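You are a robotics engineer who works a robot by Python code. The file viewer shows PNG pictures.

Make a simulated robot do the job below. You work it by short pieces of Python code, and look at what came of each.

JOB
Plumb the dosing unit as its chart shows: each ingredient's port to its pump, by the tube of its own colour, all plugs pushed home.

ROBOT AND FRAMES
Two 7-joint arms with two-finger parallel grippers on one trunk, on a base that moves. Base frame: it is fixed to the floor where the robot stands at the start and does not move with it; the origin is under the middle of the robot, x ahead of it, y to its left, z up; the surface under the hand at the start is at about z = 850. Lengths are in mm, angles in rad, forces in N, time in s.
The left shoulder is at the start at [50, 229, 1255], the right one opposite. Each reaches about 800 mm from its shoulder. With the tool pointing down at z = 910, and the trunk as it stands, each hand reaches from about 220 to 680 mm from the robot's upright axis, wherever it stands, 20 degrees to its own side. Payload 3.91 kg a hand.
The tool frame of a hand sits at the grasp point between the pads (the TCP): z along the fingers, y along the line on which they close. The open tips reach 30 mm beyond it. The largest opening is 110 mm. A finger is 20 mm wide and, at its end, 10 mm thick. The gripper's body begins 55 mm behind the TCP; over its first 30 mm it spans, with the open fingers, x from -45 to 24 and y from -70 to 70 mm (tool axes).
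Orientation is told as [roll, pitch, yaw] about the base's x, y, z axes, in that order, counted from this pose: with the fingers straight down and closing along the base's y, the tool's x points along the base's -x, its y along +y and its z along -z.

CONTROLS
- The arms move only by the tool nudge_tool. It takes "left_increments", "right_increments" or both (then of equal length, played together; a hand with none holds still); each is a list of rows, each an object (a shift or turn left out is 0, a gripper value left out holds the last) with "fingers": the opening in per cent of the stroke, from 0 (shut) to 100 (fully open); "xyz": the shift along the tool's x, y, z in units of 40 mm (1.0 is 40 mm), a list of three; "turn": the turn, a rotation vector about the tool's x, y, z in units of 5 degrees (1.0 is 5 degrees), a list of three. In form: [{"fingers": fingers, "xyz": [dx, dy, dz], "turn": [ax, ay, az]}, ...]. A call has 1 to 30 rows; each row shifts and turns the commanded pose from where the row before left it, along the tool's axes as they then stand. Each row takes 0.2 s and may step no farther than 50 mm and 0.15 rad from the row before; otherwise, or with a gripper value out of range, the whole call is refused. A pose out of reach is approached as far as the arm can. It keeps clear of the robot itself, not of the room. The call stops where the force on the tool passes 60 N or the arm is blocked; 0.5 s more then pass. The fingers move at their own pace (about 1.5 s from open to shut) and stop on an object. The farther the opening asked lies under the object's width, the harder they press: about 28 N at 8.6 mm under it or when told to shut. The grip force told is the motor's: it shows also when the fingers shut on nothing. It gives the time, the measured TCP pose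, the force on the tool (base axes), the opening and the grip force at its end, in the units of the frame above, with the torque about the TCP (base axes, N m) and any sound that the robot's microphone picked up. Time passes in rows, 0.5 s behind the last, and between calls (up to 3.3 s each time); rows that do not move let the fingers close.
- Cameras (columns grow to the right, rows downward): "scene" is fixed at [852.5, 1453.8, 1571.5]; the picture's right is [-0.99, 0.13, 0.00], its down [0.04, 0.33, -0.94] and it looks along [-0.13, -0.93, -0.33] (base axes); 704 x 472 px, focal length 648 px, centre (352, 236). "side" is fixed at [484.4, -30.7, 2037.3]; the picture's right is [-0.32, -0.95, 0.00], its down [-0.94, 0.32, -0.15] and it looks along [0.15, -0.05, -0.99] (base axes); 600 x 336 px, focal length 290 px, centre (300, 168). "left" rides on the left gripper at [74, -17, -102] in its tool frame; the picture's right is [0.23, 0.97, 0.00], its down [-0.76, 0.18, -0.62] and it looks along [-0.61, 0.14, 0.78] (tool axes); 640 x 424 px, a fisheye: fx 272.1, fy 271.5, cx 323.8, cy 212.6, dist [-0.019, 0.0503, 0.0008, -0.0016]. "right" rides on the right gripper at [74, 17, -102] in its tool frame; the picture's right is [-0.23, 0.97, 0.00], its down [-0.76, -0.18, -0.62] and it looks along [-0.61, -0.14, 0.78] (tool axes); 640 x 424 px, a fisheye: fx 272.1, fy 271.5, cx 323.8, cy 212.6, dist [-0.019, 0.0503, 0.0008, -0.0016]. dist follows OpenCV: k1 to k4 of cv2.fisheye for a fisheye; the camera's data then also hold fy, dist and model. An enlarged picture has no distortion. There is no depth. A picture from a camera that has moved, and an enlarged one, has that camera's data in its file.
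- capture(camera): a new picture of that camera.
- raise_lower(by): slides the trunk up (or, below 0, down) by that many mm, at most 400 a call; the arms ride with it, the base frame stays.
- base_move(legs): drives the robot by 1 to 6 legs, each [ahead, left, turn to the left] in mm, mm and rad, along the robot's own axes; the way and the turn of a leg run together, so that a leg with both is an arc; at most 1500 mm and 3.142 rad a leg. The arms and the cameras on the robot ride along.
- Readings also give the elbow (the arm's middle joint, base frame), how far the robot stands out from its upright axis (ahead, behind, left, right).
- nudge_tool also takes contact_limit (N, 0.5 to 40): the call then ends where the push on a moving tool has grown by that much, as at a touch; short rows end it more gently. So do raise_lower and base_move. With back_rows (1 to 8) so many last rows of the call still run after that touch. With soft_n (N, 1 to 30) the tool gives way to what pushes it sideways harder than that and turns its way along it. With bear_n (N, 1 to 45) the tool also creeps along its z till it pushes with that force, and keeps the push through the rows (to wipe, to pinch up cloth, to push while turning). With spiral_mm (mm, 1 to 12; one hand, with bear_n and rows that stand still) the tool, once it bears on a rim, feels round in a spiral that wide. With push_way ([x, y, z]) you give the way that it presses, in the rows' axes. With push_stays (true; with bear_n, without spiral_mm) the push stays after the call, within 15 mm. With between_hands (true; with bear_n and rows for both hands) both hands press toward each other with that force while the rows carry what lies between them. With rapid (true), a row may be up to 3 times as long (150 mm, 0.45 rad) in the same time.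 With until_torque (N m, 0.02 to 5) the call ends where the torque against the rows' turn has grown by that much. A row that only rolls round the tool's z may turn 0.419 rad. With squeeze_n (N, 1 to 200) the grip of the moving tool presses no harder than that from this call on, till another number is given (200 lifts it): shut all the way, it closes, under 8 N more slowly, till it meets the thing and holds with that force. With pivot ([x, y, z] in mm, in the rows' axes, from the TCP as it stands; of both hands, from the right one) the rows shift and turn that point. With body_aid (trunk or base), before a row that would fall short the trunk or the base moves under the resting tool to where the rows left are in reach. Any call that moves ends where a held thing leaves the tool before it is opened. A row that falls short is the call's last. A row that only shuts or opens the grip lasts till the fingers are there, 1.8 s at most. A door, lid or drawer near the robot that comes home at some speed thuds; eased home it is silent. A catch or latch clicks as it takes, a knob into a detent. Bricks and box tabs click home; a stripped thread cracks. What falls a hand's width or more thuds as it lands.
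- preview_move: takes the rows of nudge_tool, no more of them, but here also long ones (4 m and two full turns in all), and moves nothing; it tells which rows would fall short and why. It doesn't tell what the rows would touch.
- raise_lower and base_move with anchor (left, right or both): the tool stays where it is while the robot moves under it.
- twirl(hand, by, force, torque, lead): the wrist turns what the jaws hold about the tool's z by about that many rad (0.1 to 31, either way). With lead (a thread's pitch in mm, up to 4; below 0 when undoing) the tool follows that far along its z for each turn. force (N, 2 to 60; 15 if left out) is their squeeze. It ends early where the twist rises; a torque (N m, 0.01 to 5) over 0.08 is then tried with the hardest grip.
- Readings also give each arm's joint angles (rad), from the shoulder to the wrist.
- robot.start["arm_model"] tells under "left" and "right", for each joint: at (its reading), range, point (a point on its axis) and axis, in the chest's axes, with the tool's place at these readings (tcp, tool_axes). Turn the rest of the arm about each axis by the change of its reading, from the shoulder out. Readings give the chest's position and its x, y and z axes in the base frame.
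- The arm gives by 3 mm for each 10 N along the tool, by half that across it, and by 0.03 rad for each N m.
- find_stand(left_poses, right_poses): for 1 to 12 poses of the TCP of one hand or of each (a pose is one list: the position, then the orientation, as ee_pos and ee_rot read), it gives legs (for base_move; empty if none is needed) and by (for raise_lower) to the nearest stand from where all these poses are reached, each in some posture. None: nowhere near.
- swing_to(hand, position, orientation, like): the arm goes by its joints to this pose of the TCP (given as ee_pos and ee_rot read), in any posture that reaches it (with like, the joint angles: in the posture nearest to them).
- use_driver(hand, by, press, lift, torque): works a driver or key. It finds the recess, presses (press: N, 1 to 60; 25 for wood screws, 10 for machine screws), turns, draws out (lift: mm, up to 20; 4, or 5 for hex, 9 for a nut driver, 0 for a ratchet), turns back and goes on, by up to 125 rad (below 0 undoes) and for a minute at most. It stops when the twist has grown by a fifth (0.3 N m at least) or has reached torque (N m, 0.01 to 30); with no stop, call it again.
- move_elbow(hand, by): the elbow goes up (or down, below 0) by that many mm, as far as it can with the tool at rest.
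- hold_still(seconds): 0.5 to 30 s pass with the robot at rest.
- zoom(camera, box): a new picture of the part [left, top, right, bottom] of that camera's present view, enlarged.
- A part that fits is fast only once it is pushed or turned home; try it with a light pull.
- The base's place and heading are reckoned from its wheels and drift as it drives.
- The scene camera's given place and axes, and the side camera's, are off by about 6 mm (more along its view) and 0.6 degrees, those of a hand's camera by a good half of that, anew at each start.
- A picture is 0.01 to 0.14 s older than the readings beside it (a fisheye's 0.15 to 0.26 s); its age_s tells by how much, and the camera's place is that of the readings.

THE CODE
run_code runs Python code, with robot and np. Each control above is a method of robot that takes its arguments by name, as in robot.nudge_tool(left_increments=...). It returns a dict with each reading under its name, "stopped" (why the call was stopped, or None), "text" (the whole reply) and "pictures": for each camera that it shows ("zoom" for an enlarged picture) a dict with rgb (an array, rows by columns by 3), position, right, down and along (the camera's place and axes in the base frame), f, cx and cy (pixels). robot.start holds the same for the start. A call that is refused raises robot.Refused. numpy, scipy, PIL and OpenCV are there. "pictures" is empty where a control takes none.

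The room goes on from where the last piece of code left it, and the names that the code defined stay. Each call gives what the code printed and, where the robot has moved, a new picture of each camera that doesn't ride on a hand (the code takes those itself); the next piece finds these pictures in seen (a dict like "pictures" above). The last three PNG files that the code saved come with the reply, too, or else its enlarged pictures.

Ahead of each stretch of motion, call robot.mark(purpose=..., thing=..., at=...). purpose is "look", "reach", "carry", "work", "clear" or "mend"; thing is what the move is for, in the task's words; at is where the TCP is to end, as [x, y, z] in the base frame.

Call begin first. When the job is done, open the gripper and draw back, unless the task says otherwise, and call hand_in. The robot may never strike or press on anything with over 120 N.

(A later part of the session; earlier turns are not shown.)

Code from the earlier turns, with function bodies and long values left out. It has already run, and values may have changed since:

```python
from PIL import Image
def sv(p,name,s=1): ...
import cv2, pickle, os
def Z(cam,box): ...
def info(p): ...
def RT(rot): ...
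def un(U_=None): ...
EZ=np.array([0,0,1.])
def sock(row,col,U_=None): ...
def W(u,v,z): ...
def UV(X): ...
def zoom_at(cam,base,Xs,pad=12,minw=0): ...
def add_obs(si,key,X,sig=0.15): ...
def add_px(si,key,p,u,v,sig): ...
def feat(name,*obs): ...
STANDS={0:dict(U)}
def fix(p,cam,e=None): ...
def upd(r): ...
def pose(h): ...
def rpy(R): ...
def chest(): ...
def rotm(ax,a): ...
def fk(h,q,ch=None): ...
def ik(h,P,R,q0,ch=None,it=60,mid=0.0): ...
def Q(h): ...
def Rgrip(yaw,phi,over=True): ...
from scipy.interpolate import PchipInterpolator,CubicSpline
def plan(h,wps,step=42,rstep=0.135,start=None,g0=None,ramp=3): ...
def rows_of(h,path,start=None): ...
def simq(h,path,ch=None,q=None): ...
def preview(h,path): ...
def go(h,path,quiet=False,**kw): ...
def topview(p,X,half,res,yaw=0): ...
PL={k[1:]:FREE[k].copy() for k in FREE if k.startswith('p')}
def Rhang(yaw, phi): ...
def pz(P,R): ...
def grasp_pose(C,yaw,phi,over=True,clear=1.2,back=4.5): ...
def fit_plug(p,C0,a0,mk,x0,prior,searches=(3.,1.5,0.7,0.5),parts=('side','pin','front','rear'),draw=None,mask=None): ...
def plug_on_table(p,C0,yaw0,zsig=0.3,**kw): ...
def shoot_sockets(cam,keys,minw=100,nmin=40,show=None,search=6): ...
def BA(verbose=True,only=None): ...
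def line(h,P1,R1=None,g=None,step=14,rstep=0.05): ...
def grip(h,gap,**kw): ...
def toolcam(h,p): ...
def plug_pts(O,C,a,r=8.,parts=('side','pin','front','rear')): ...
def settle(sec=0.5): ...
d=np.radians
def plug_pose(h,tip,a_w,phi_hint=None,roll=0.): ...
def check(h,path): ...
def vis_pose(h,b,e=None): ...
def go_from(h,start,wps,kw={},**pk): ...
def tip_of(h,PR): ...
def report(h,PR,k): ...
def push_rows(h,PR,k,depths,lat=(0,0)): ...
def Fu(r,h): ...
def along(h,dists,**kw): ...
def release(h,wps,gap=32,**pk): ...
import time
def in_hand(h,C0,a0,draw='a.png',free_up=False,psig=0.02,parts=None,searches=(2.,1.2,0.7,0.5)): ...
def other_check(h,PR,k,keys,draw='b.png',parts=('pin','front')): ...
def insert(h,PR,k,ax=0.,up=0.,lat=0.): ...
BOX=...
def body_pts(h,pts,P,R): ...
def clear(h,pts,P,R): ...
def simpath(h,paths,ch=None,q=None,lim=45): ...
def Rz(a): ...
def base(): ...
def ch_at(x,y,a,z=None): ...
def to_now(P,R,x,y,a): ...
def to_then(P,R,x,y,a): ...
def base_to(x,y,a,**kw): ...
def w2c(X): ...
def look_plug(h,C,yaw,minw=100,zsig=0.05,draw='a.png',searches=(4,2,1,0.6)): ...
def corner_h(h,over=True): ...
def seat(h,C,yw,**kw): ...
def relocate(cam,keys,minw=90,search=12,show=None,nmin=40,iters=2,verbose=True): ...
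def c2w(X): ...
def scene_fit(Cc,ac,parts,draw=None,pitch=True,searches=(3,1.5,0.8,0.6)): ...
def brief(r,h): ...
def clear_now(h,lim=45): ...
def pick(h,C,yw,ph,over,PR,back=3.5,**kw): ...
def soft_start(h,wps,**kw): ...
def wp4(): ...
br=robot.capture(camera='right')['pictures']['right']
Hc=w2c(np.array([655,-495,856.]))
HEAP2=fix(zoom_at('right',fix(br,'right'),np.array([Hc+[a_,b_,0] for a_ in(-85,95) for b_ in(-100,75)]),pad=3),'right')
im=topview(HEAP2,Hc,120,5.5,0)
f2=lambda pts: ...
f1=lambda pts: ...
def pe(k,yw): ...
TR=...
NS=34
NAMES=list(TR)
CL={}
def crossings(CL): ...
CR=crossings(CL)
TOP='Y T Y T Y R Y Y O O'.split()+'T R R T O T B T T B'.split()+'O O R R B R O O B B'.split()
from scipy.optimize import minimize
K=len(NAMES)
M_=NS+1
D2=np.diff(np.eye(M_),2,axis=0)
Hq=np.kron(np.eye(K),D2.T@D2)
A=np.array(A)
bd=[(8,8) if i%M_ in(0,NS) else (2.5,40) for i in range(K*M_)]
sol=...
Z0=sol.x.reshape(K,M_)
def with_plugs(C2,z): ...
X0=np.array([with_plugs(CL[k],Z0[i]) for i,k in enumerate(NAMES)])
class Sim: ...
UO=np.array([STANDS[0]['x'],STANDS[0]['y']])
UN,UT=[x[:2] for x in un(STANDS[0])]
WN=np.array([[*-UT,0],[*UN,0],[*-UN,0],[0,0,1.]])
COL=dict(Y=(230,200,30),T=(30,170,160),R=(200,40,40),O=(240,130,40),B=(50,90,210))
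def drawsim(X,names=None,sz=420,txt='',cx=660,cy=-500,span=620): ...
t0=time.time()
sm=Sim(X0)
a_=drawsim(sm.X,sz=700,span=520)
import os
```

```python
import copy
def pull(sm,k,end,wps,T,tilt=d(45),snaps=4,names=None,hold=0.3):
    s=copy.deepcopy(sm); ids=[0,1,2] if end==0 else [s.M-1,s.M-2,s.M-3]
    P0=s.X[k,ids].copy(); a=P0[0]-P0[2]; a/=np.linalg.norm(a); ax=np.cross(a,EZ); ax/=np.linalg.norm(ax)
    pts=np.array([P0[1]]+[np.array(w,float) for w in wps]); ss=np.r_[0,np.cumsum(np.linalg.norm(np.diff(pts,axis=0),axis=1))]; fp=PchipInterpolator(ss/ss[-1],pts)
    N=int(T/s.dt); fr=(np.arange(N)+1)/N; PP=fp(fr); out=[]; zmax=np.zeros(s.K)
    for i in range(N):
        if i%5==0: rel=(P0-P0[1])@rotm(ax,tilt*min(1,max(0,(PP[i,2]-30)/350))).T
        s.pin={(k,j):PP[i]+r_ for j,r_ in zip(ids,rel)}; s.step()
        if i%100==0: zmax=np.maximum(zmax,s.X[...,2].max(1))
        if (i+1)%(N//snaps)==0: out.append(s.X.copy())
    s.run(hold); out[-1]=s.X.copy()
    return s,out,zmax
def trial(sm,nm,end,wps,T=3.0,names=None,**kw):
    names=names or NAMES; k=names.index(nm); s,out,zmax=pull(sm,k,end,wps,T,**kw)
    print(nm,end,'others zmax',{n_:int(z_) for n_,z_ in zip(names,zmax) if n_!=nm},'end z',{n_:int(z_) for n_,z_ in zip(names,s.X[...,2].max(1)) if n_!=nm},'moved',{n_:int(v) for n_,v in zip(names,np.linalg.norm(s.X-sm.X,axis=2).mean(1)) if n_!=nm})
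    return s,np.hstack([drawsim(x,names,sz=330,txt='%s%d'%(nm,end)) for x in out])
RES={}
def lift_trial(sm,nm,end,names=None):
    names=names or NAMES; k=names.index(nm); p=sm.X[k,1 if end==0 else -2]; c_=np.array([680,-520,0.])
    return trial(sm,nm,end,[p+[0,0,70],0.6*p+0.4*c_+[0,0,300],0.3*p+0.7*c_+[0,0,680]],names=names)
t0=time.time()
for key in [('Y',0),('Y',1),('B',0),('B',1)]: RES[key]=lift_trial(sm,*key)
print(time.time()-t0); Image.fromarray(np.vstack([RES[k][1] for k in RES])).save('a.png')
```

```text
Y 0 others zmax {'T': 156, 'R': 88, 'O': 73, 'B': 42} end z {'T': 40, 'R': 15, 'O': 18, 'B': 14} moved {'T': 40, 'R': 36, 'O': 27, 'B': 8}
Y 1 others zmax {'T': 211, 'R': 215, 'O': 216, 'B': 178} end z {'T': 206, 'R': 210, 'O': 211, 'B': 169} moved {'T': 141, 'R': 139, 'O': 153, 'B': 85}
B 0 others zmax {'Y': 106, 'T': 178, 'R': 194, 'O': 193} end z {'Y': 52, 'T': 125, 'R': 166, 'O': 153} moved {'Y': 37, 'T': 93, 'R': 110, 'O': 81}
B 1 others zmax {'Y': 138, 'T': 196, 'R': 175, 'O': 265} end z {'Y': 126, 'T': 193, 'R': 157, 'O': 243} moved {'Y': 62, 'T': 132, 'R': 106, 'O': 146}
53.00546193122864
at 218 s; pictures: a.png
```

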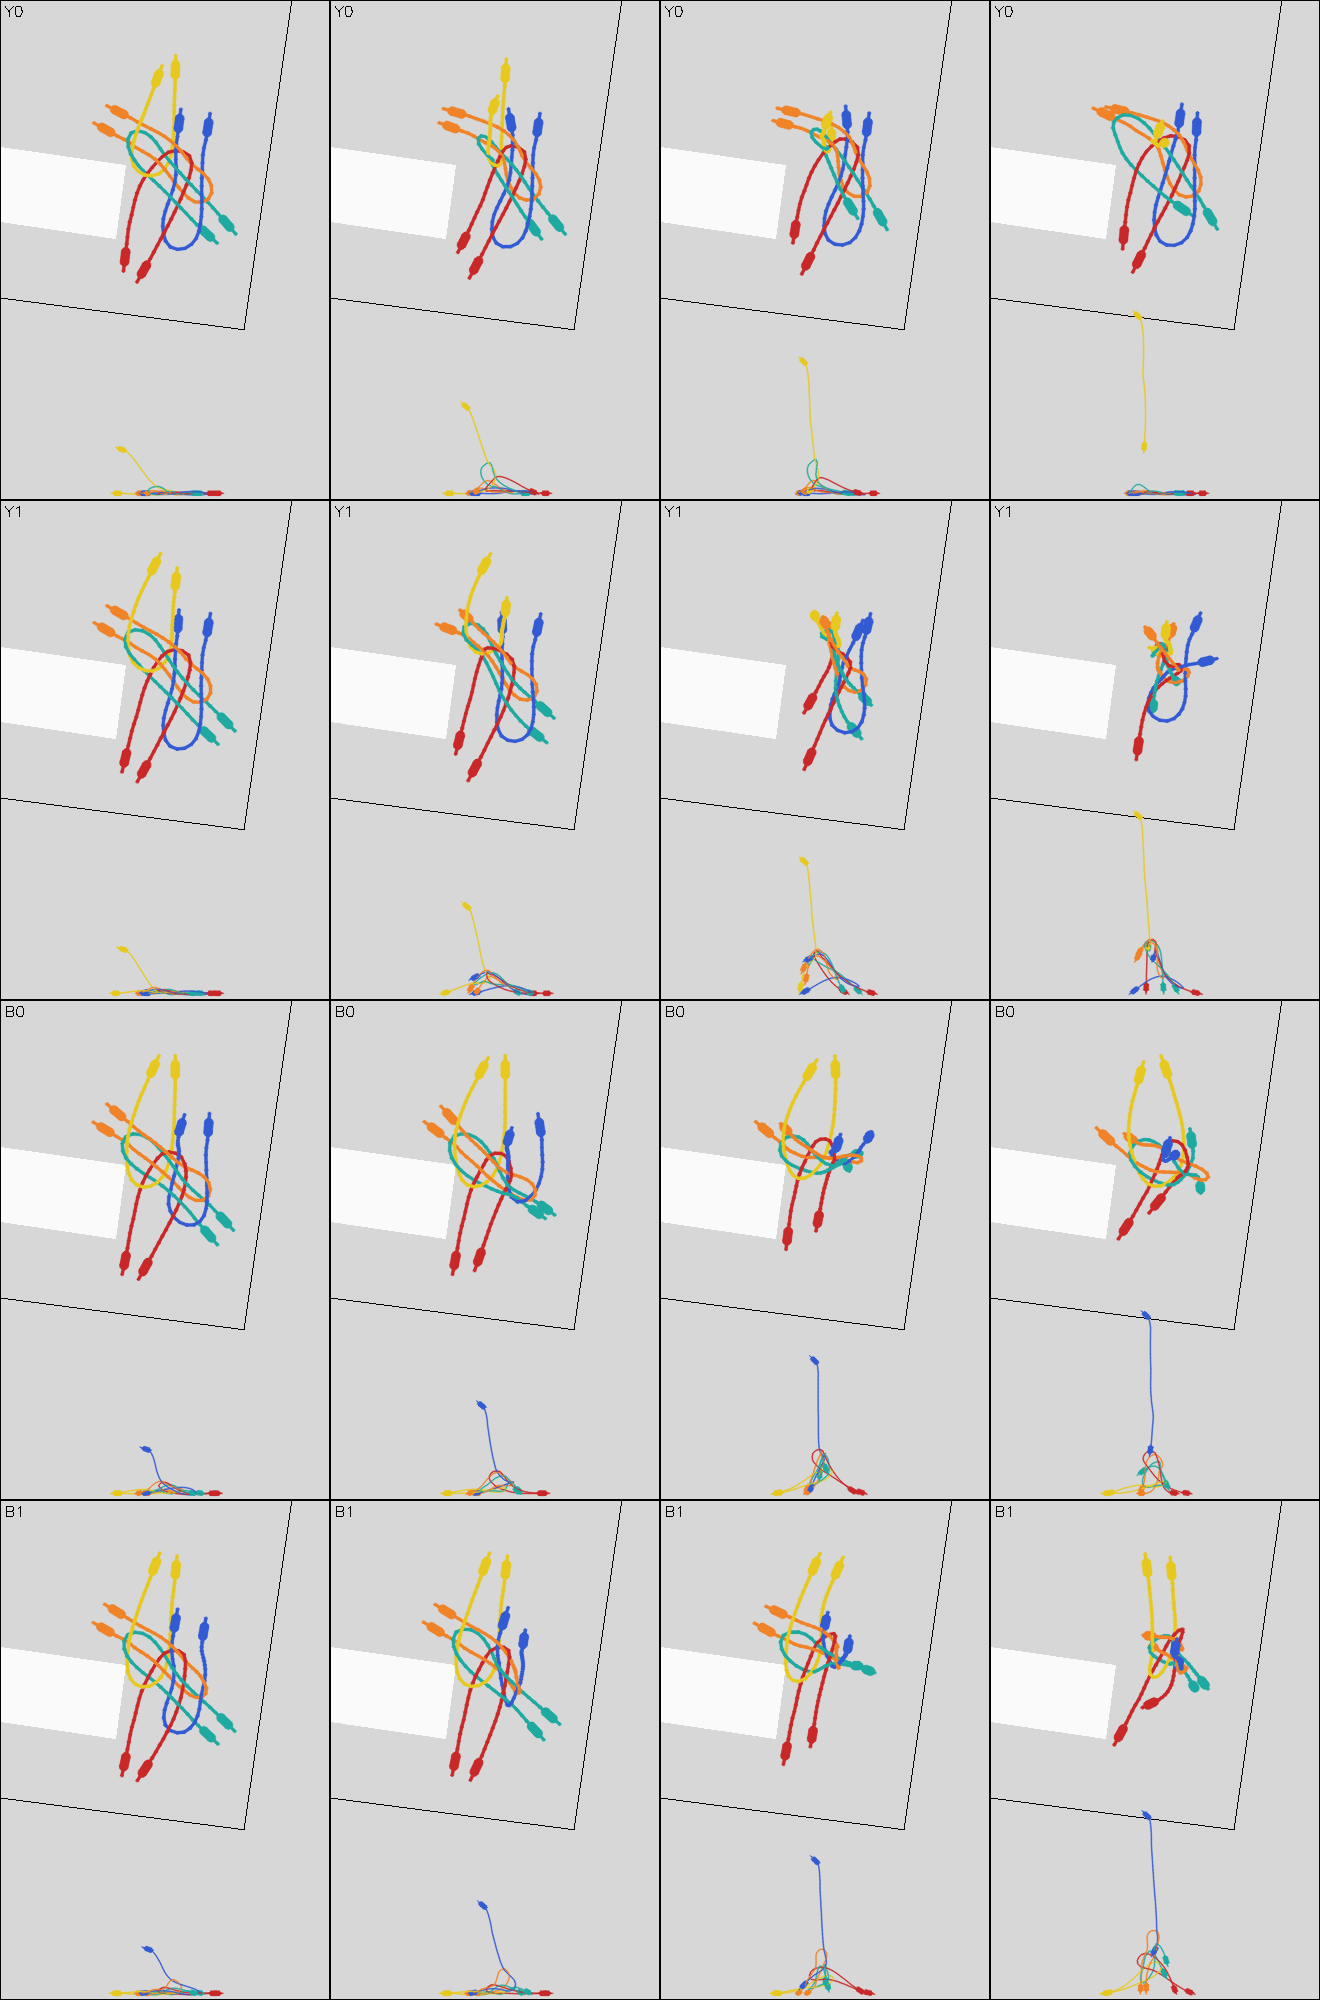

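```python
t0=time.time()
ks=[('T',0),('T',1),('R',0),('R',1),('O',0),('O',1)]
for key in ks: RES[key]=lift_trial(sm,*key)
print(time.time()-t0); Image.fromarray(np.vstack([np.hstack([RES[k][1][:,660:] for k in ks[i:i+2]]) for i in(0,2,4)])).save('a.png')
```

```text
T 0 others zmax {'Y': 282, 'R': 319, 'O': 366, 'B': 325} end z {'Y': 280, 'R': 317, 'O': 364, 'B': 324} moved {'Y': 199, 'R': 250, 'O': 254, 'B': 260}
T 1 others zmax {'Y': 266, 'R': 244, 'O': 198, 'B': 272} end z {'Y': 268, 'R': 249, 'O': 200, 'B': 281} moved {'Y': 195, 'R': 165, 'O': 139, 'B': 184}
R 0 others zmax {'Y': 243, 'T': 211, 'O': 209, 'B': 186} end z {'Y': 233, 'T': 195, 'O': 205, 'B': 125} moved {'Y': 156, 'T': 135, 'O': 130, 'B': 76}
R 1 others zmax {'Y': 189, 'T': 248, 'O': 226, 'B': 236} end z {'Y': 199, 'T': 255, 'O': 226, 'B': 231} moved {'Y': 105, 'T': 197, 'O': 165, 'B': 170}
O 0 others zmax {'Y': 186, 'T': 180, 'R': 181, 'B': 157} end z {'Y': 51, 'T': 72, 'R': 34, 'B': 73} moved {'Y': 41, 'T': 76, 'R': 90, 'B': 75}
O 1 others zmax {'Y': 217, 'T': 224, 'R': 205, 'B': 209} end z {'Y': 228, 'T': 236, 'R': 216, 'B': 220} moved {'Y': 128, 'T': 194, 'R': 180, 'B': 181}
52.87492895126343
at 218 s; pictures: a.png
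```

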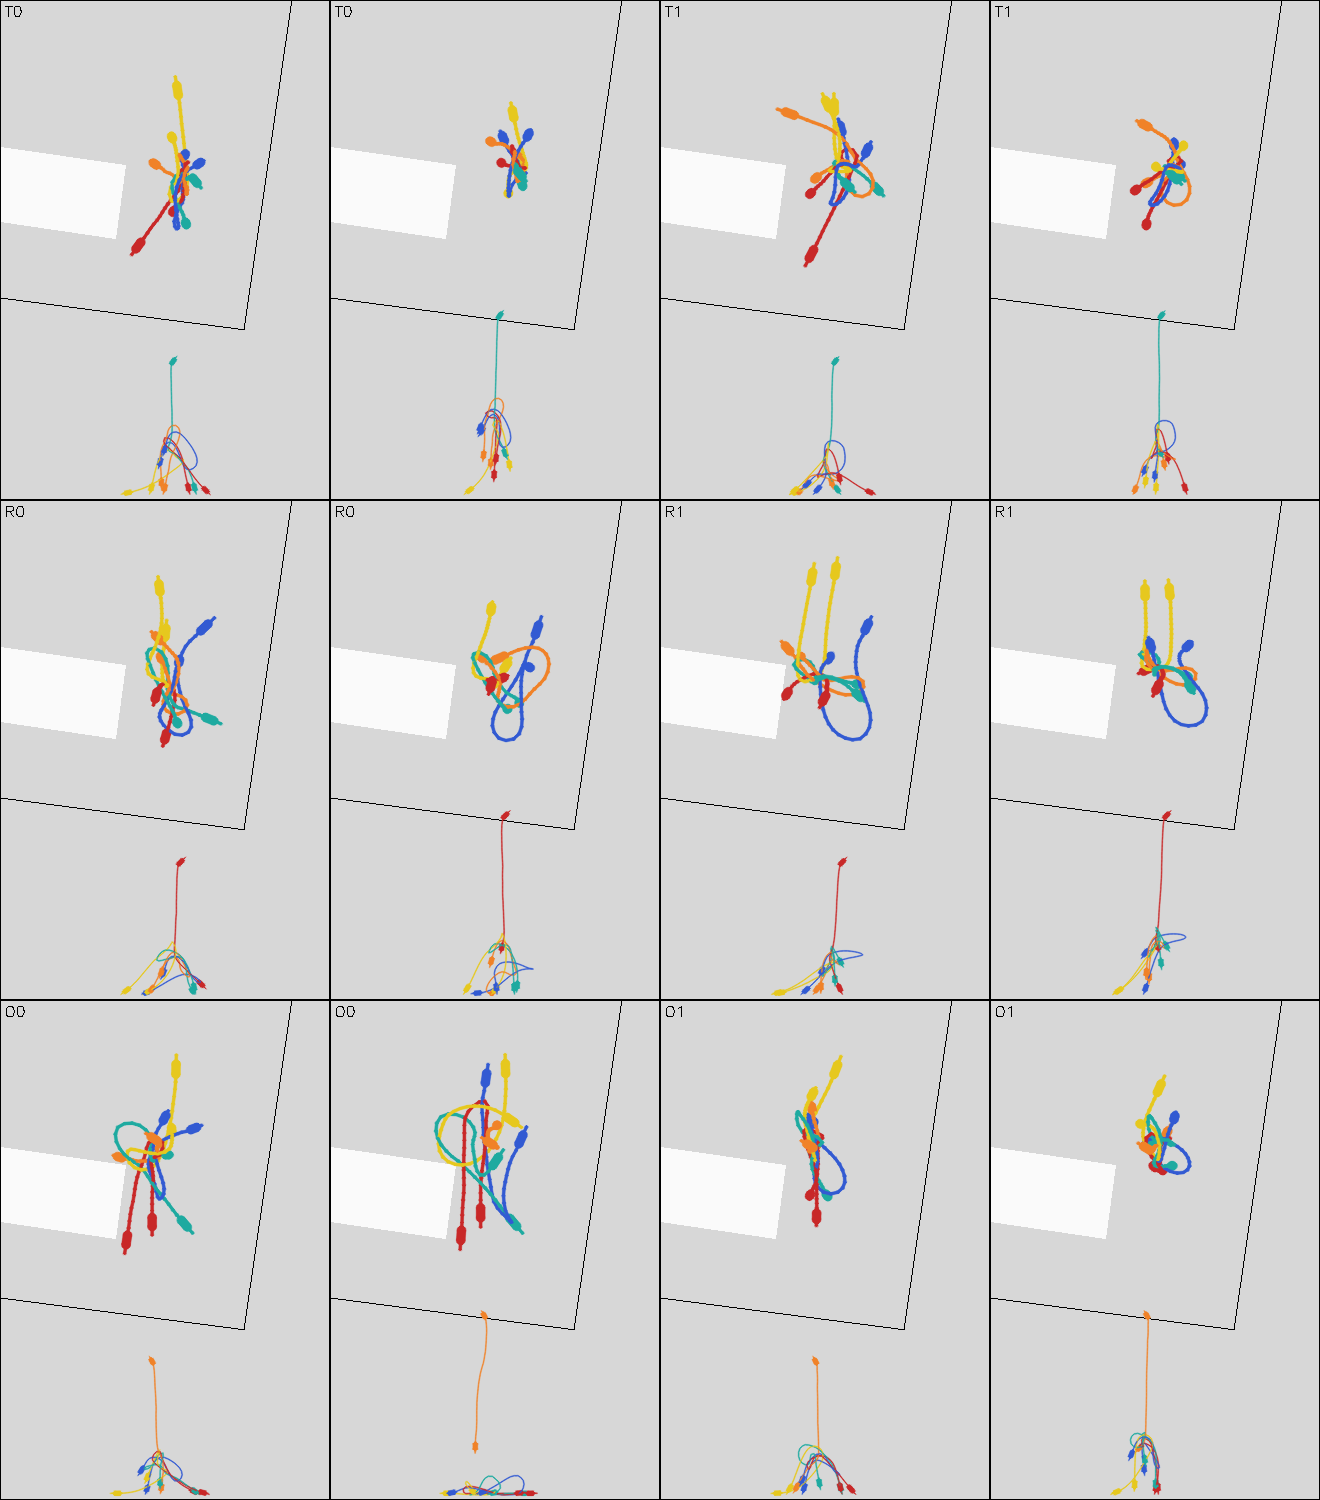

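```python
t0=time.time(); ims=[]
sm2=Sim(X0,mu=0.9,mut=0.8,EI=1.5e8); sm2.run(0.6)
for s_ in (sm2,):
    p=s_.X[0,1]
    for nm,w in [('up',[p+[0,0,70],[780,-490,300],[730,-505,680]]),('back',[p+[-15,0,70],[700,-490,230],[560,-500,400],[480,-500,680]]),('fwd',[p+[10,0,50],[900,-470,220],[850,-480,680]])]:
        print(nm,end=' '); ims.append(trial(s_,'Y',0,w)[1])
p=sm.X[0,1]; print('back, mu .5',end=' '); ims.append(trial(sm,'Y',0,[p+[-15,0,70],[700,-490,230],[560,-500,400],[480,-500,680]])[1])
print(time.time()-t0); Image.fromarray(np.vstack(ims)).save('a.png')
```

```text
up Y 0 others zmax {'T': 218, 'R': 179, 'O': 136, 'B': 99} end z {'T': 195, 'R': 150, 'O': 105, 'B': 67} moved {'T': 107, 'R': 95, 'O': 64, 'B': 31}
back Y 0 others zmax {'T': 205, 'R': 140, 'O': 126, 'B': 91} end z {'T': 117, 'R': 82, 'O': 88, 'B': 67} moved {'T': 88, 'R': 60, 'O': 74, 'B': 45}
fwd Y 0 others zmax {'T': 201, 'R': 148, 'O': 115, 'B': 81} end z {'T': 27, 'R': 45, 'O': 49, 'B': 28} moved {'T': 150, 'R': 134, 'O': 98, 'B': 88}
back, mu .5 Y 0 others zmax {'T': 176, 'R': 107, 'O': 91, 'B': 55} end z {'T': 46, 'R': 18, 'O': 20, 'B': 14} moved {'T': 18, 'R': 17, 'O': 27, 'B': 21}
27.212660312652588
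at 218 s; pictures: a.png
```

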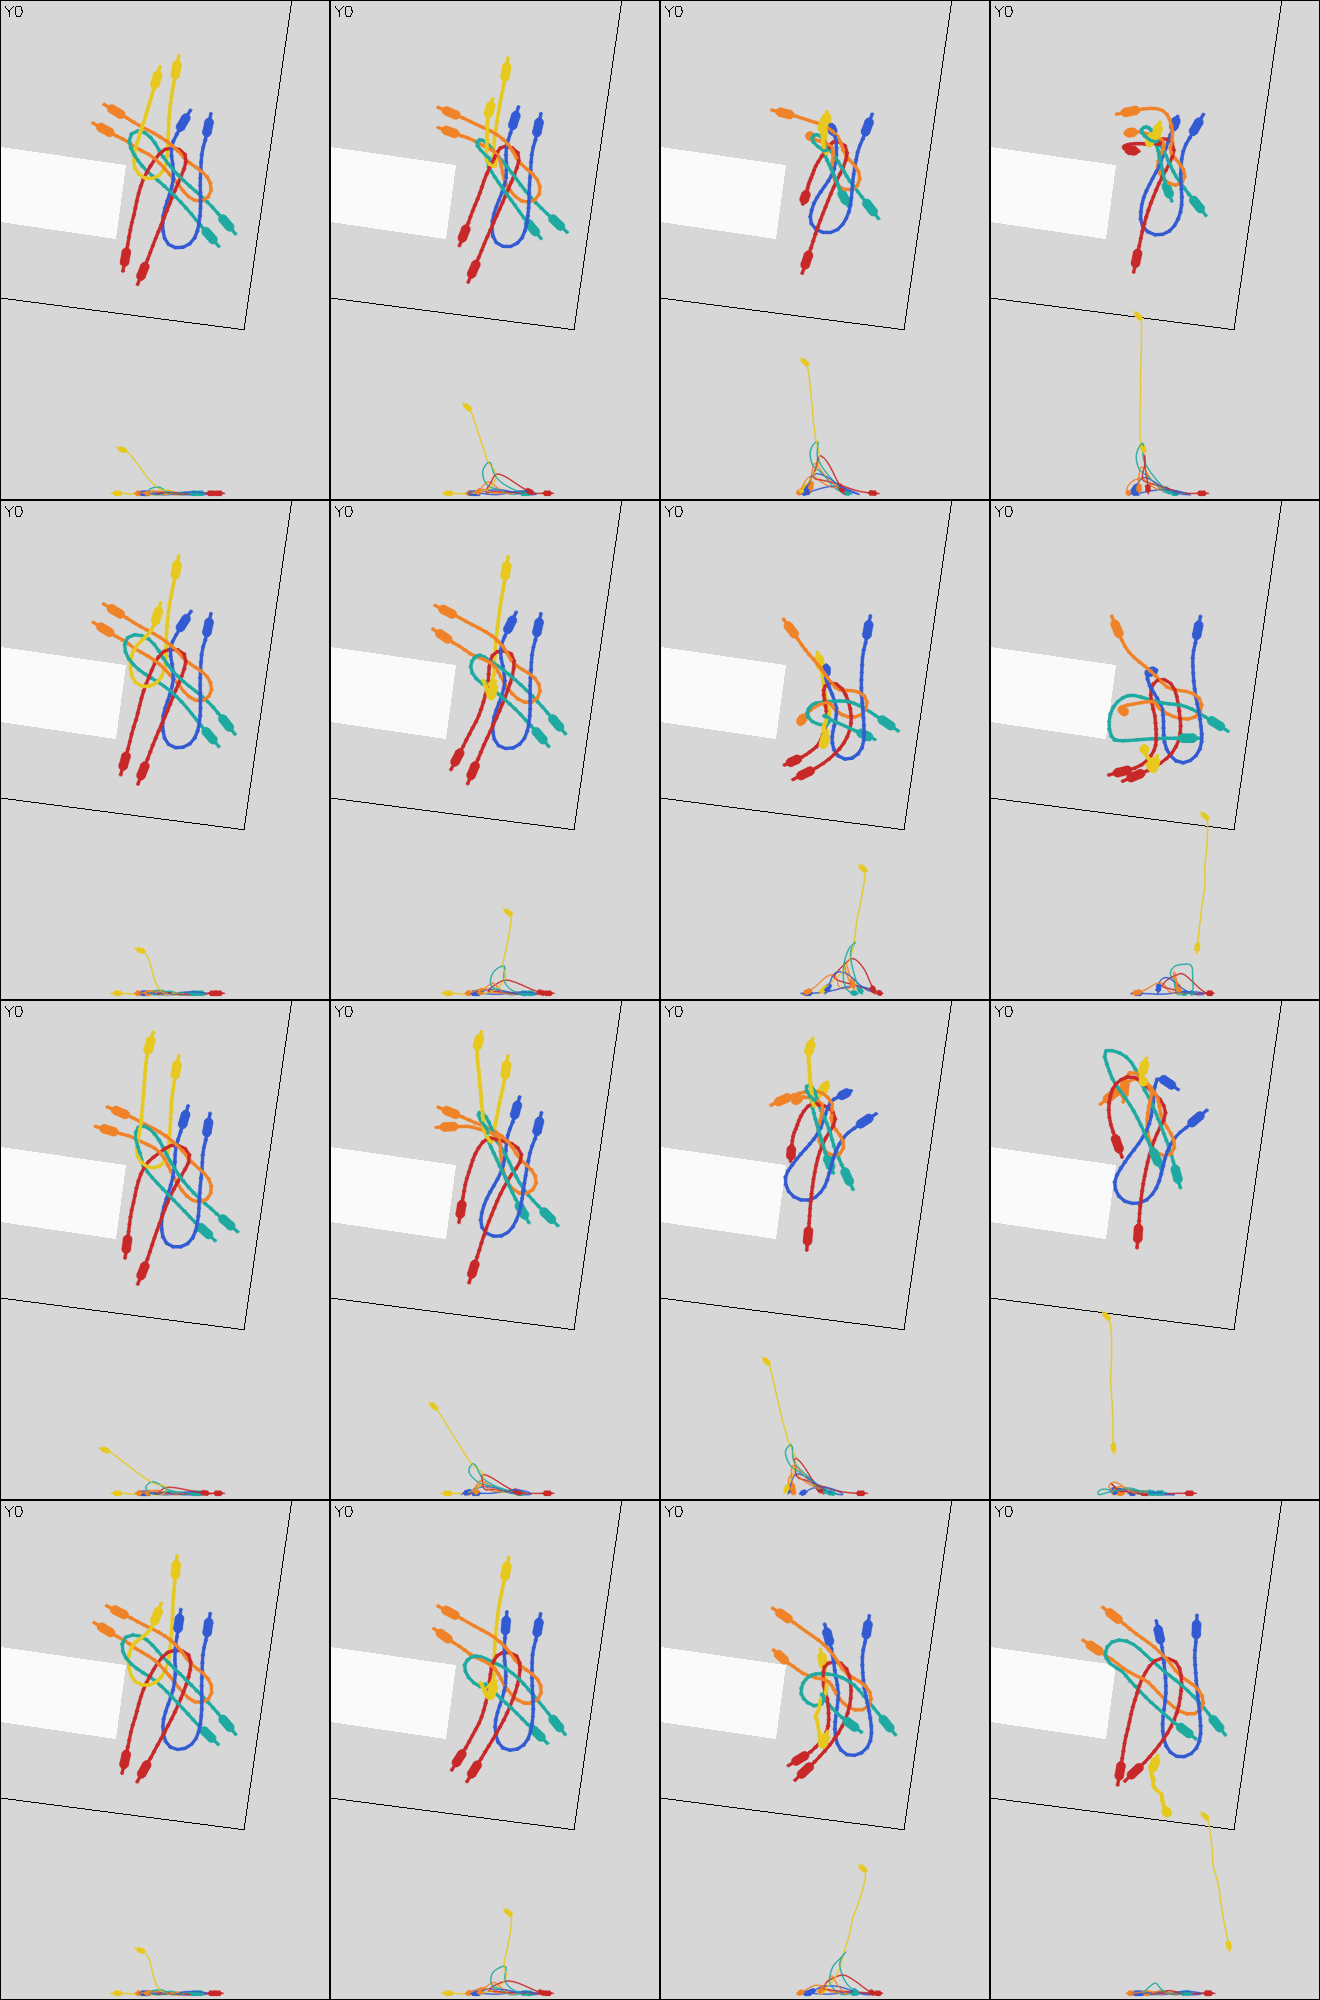

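```python
h='left'; b0,a0_=base(); P,R=pose(h); n,t=un()
parkL=(b0+Rz(a0_)@np.array([380,350,1130.]),Rgrip(a0_+d(-35),d(32)))
p1=release(h,[(P+[-45,45,170],Rgrip(d(-12),d(22))),parkL],step=42)
simpath(h,[('out',p1)]); okk=check(h,p1)
w_=W(-437,-330,0); S2=(w_[0],w_[1],0.25); print(S2)
hr='right'; ph4=d(25)
Pg,Rg=grasp_pose(w2c(PL['yelA']),d(-12),ph4,clear=0,back=3.5); hov=Pg+EZ*25
st=to_then(*pose(hr),*S2); print(st[0])
p2=plan(hr,[(hov+[-120,5,175],Rg),(hov+[-10,0,70],Rg),(hov,Rg),(Pg,Rg)],start=st)
p3=plan(hr,[(Pg+[-10,0,70],Rg),(np.array([735,-490,1110.]),Rgrip(d(-10),d(42))),(np.array([660,-500,1300.]),Rgrip(d(-10),d(58))),(np.array([620,-505,1540.]),Rgrip(d(-10),d(75)))],start=(Pg,Rg))
q=simpath(hr,[('down',p2),('lift',p3)],ch_at(*S2),lim=90)
```

```text
out 18 maxerr 0.0 end q [ 1.45  1.71 -1.32  2.22 -1.43  1.1  -0.1 ] margin [1.15 0.44 0.61 0.15 0.74 0.63 1.4 ] end elbow [ 139.  405. 1263.] 
    near: {'finger-unit': 2, 'cam-caps': 16, 'cam-unit': 17, 'body-unit': 22, 'wrist-unit': 24, 'finger-table': 33}
preview 18 rows: every row is in reach
(np.float64(122.88825332547427), np.float64(-121.96601083598878), 0.25)
[ 559.68 -442.55 1121.7 ]
down 13 maxerr 0.0 end q [ 1.11  0.83 -1.42  0.76 -1.86  0.82  0.5 ] margin [1.8  0.58 1.14 0.22 0.84 0.63 2.21] end elbow [ 478. -489. 1159.] 
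    near: {'finger-table': 0, 'cam-board': 22, 'elbow-door': 26, 'finger-shelves': 29, 'upper-door': 34, 'fore-door': 42, 'fore-unit': 44, 'finger-board': 51, 'fore-caps': 61, 'finger-caps': 61, 'wrist-unit': 63, 'finger-unit': 64, 'body-board': 64, 'box-table': 64, 'wrist-board': 70, 'body-table': 71, 'wrist-table': 88, 'box-unit': 89}
lift 19 maxerr 0.0 end q [ 2.19  1.29 -1.    1.76 -2.13  1.7   0.52] margin [0.78 0.87 1.1  0.42 0.72 0.3  2.09] end elbow [ 374. -597. 1323.] 
    near: {'finger-table': 13, 'elbow-door': 25, 'cam-board': 30, 'upper-door': 33, 'fore-door': 41, 'finger-shelves': 43, 'fore-unit': 55, 'finger-board': 57, 'body-board': 65, 'wrist-unit': 68, 'fore-caps': 69, 'wrist-board': 71, 'box-table': 78, 'box-unit': 79, 'body-table': 85, 'elbow-handle': 87}
at 218 s; pictures: scene, side
```

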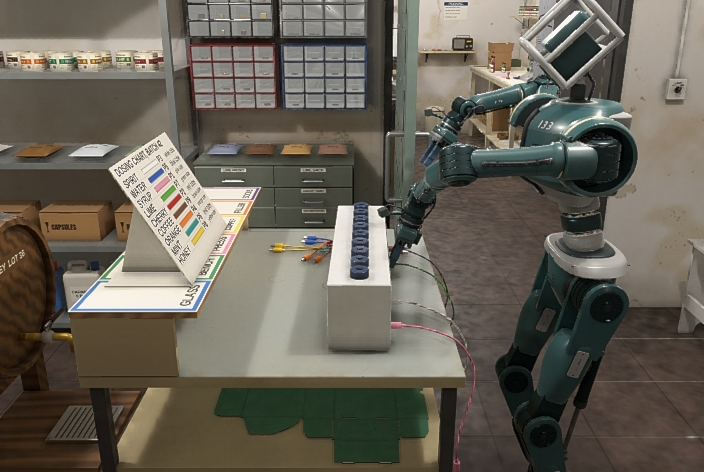

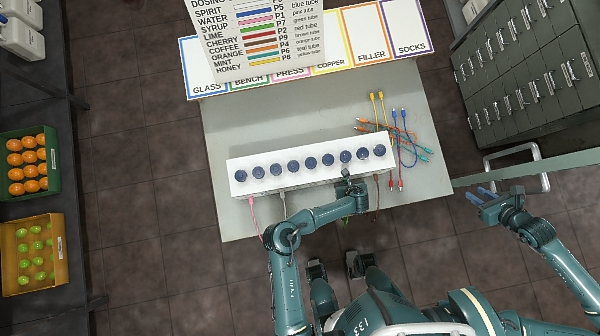

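```python
BOX['board']=((397,700),(-820,170),(960,1000))
w_=W(-437,-262,0); S2=(w_[0],w_[1],0.36); print(S2); ph4=d(27)
Pg,Rg=grasp_pose(w2c(PL['yelA']),d(-12),ph4,clear=0,back=3.5); hov=Pg+EZ*25
st=to_then(*pose(hr),*S2); print(st[0],UV(st[0]))
p2=plan(hr,[(hov+[-120,15,190],Rg),(hov+[-10,0,70],Rg),(hov,Rg),(Pg,Rg)],start=st)
p3=plan(hr,[(Pg+[-10,0,70],Rg),(np.array([735,-490,1110.]),Rgrip(d(-10),d(42))),(np.array([660,-500,1300.]),Rgrip(d(-15),d(58))),(np.array([620,-505,1540.]),Rgrip(d(-20),d(75)))],start=(Pg,Rg))
q=simpath(hr,[('down',p2),('lift',p3)],ch_at(*S2),lim=100)
if okk:
    robot.mark(purpose='clear',thing='green plug in pump P7',at=[float(v) for v in parkL[0]])
    r=go('left',p1)
```

```text
(np.float64(132.7521290771128), np.float64(-54.685226393800264), 0.36)
[ 602.09 -325.38 1121.7 ] [  66.64 -461.75 1121.7 ]
down 14 maxerr 0.0 end q [ 0.87  1.1  -1.16  0.86 -1.84  0.76  0.38] margin [1.93 0.53 1.41 0.22 0.94 0.9  2.32] end elbow [ 471. -458. 1160.] 
    near: {'finger-table': 0, 'finger-shelves': 29, 'fore-unit': 36, 'cam-board': 39, 'fore-caps': 48, 'finger-caps': 55, 'wrist-unit': 55, 'box-table': 62, 'finger-board': 62, 'finger-unit': 70, 'body-table': 70, 'body-board': 79, 'wrist-table': 86, 'wrist-board': 86, 'box-unit': 91, 'box-shelves': 92, 'wrist-caps': 99, 'elbow-door': 99}
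lift 19 maxerr 0.0 end q [ 0.83  2.14 -0.03  1.72 -1.78  1.26  0.64] margin [1.78 0.42 1.35 0.47 0.91 0.74 2.18] end elbow [ 251. -535. 1382.] 
    near: {'finger-table': 13, 'finger-shelves': 43, 'cam-board': 45, 'fore-unit': 47, 'fore-caps': 58, 'wrist-unit': 60, 'finger-board': 68, 'box-table': 76, 'box-unit': 78, 'body-board': 80, 'body-table': 83, 'wrist-board': 87, 'elbow-door': 97}
 t 222.8 stop None pos [463.4, 179.3, 1132.2] rot [0.003, 0.553, 2.43] F [0.3, -0.1, 0.9] gap 31.5 
  q [2.107, 1.724, -1.916, 2.234, -1.473, 1.213, -0.077] elbow [139.1, 404.0, 1235.2] chest z 1253.9
  err [-3.93  1.95  2.2 ] [1.7 5.8 8.7]
at 223 s; pictures: scene, side
```

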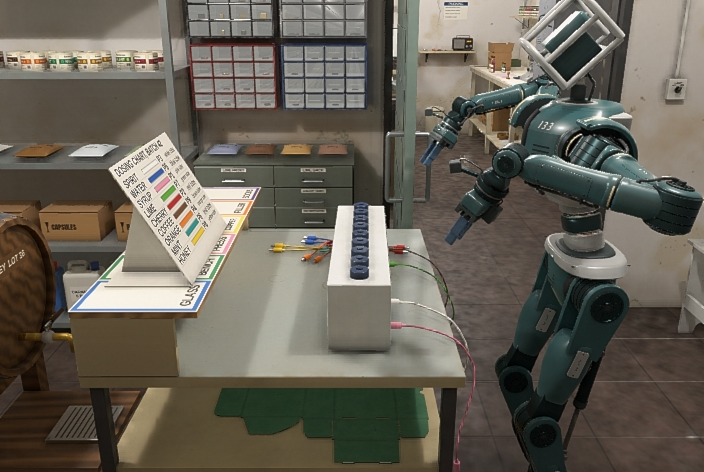

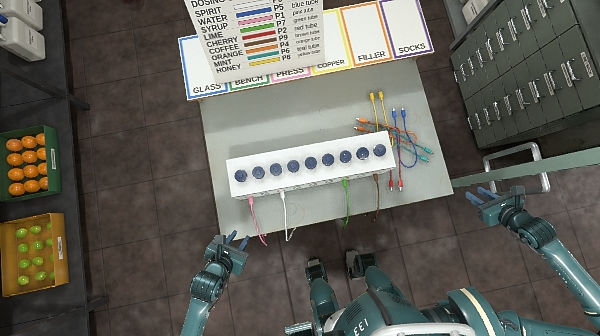

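```python
h='right'
robot.mark(purpose='reach',thing='yellow tube plug',at=[float(v) for v in Pg])
base_to(*S2); settle()
si2,bl=relocate('left',[(0,2),(0,4),(0,5),(1,1),(1,2),(1,3),(1,5),(1,7)],minw=80); sv(bl,'c.png',1.2)
b=robot.capture(camera='right')['pictures']['right']; sv(b,'b.png',1.2)
Pg,Rg=grasp_pose(w2c(PL['yelA']),d(-12),ph4,clear=0,back=3.5); hov=Pg+EZ*25
p2=plan(h,[(hov+[-120,35,185],Rg),(hov+[-10,0,70],Rg),(hov,Rg)],step=38)
if check(h,p2):
    r=go(h,p2); settle(); clear_now(h,100)
    C,yw,PR=look_plug(h,w2c(PL['yelA']),d(-12),searches=(6,3,1.5,0.7)); print(C-w2c(PL['yelA']))
```

```text
base [132.6, -50.1, 0.353] stop None t 231.0 stands out [409.0, 295.0, 600.0, 578.0] L [365.4, 403.5, 1131.6] R [600.0, -329.2, 1120.8]
  > stops so far: 1
left (0, 2) [0.  0.1] n72; (0, 4) [-0.1  0.1] n72; (0, 5) [-0.   0.1] n72; (1, 1) [ 0. -0.] n72; (1, 2) [ 0. -0.] n72; (1, 3) [ 0.  -0.1] n61; (1, 5) [ 0. -0.] n69; (1, 7) [-0. -0.] n51
  U x,y,yaw 601.3 137.2 -0.1462 z0 891.9 e [-0.06 -0.06  0.41 -0.38  0.43 -0.01]
preview 14 rows: every row is in reach
 t 234.7 stop None pos [831.3, -480.0, 906.9] rot [-0.001, 0.468, 2.931] F [0.2, 0.6, -0.1] gap 32.3 
  q [0.817, 1.14, -1.016, 0.946, -1.908, 0.84, 0.394] elbow [460.8, -464.5, 1166.4] chest z 1255.3
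  err [-1.97  1.48  0.73] [ 1.5  3.  -0.7]
  clearance {'finger-table': 25, 'cam-board': 53, 'fore-unit': 53, 'finger-shelves': 55, 'fore-caps': 61, 'wrist-unit': 66, 'body-board': 81, 'finger-board': 83, 'box-table': 88, 'wrist-board': 89, 'body-table': 96, 'box-unit': 96}
plug [ 847.63 -479.92  857.88] yaw -9.0 inl 61 / 62
[1.61 4.27 0.32]
at 235 s; pictures: scene, side, c.png, b.png, a.png
```

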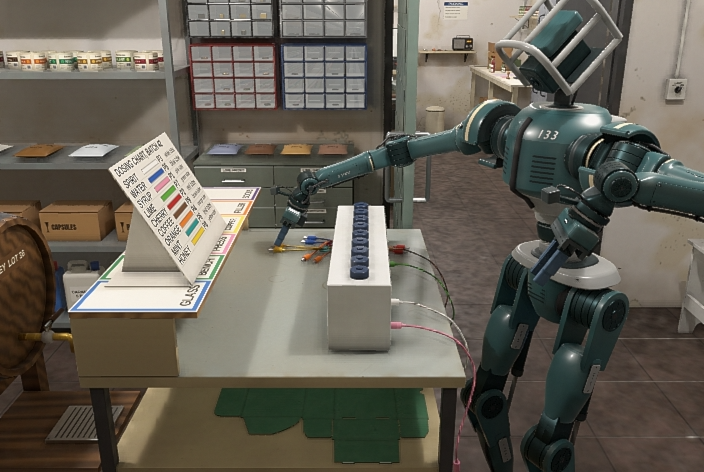

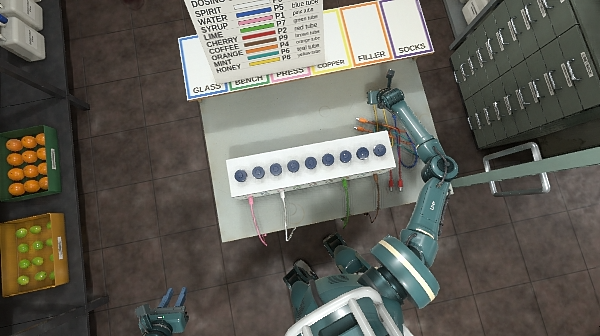

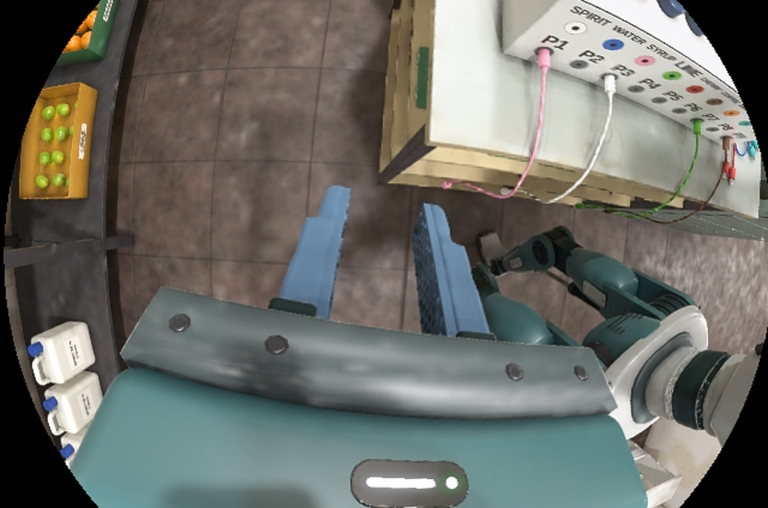

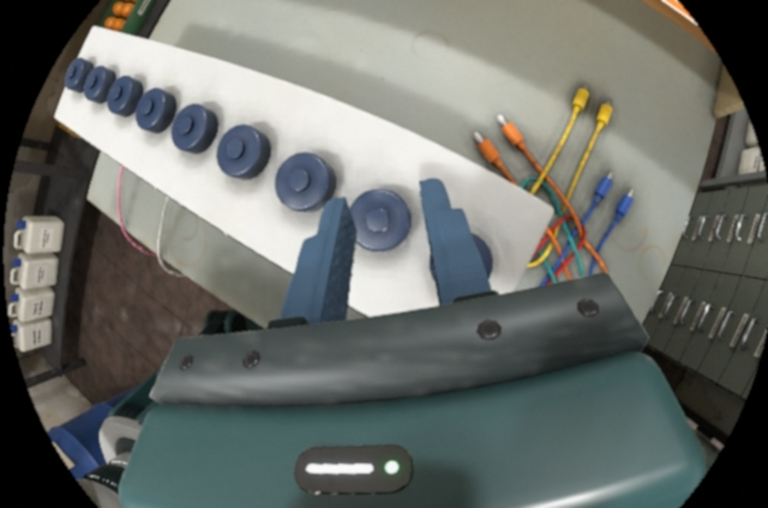

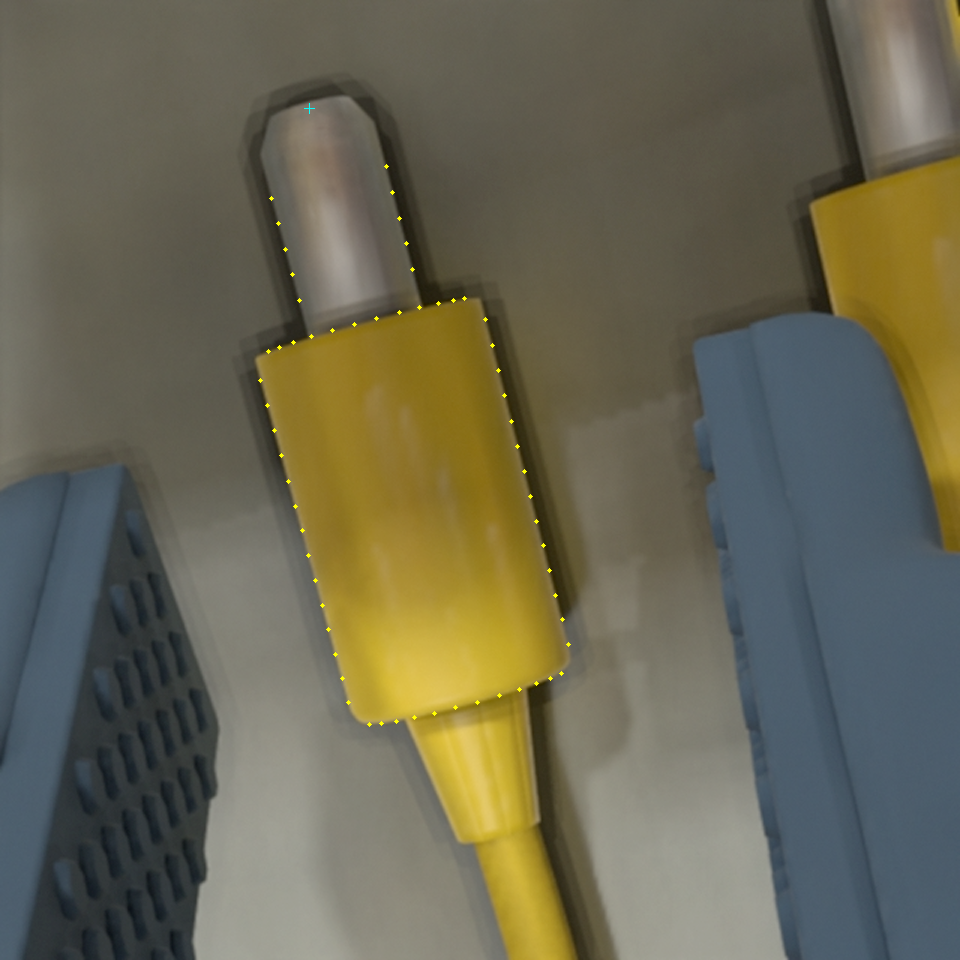

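```python
res=pick(h,C,yw,ph4,True,PR)
if res:
    P,R=pose(h)
    p3=soft_start(h,[(P+[-10,0,75],R),(np.array([735,-490,1110.]),Rgrip(d(-10),d(42))),(np.array([660,-500,1300.]),Rgrip(d(-14),d(56)))],step=30,ramp=3)
    if check(h,p3):
        robot.mark(purpose='carry',thing='yellow tube out of the heap to pump P8',at=[float(v) for v in sock(0,8)-un()[0]*25+EZ*23])
        r=go(h,p3); settle(); clear_now(h,100)
        sv(Z('scene',[230,80,440,290]),'b.png',2); sv(Z('side',[330,70,470,210]),'c.png',2)
```

```text
touch True corner height -0.4 vs plan [ 2.54 -0.01 -0.37]
 t 238.4 stop None pos [837.6, -477.4, 881.2] rot [0.001, 0.469, 2.986] F [0.2, 0.4, 0.7] gap 14.4 
  q [0.812, 1.061, -1.007, 0.815, -1.859, 0.789, 0.248] elbow [471.4, -453.8, 1150.6] chest z 1255.3
in hand [-2.04 -0.02 25.09] [0.89 0.   0.45] d(ax,lat,down) [-0.78 -0.02  0.  ] pitch,yaw deg [0.   0.03] inl 25 / 62
preview 20 rows: every row is in reach
 t 242.8 stop None pos [658.7, -501.8, 1299.2] rot [-0.004, 0.983, 2.898] F [-0.5, -0.6, -1.2] gap 14.4 
  q [0.991, 2.222, -0.792, 2.023, -1.742, 0.867, 0.752] elbow [215.4, -538.8, 1363.4] chest z 1255.2
  err [-1.3 -1.8 -0.8] [ 0.8 -6.   4.1]
  clearance {}
at 244 s; pictures: scene, side, a.png, b.png, c.png
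```

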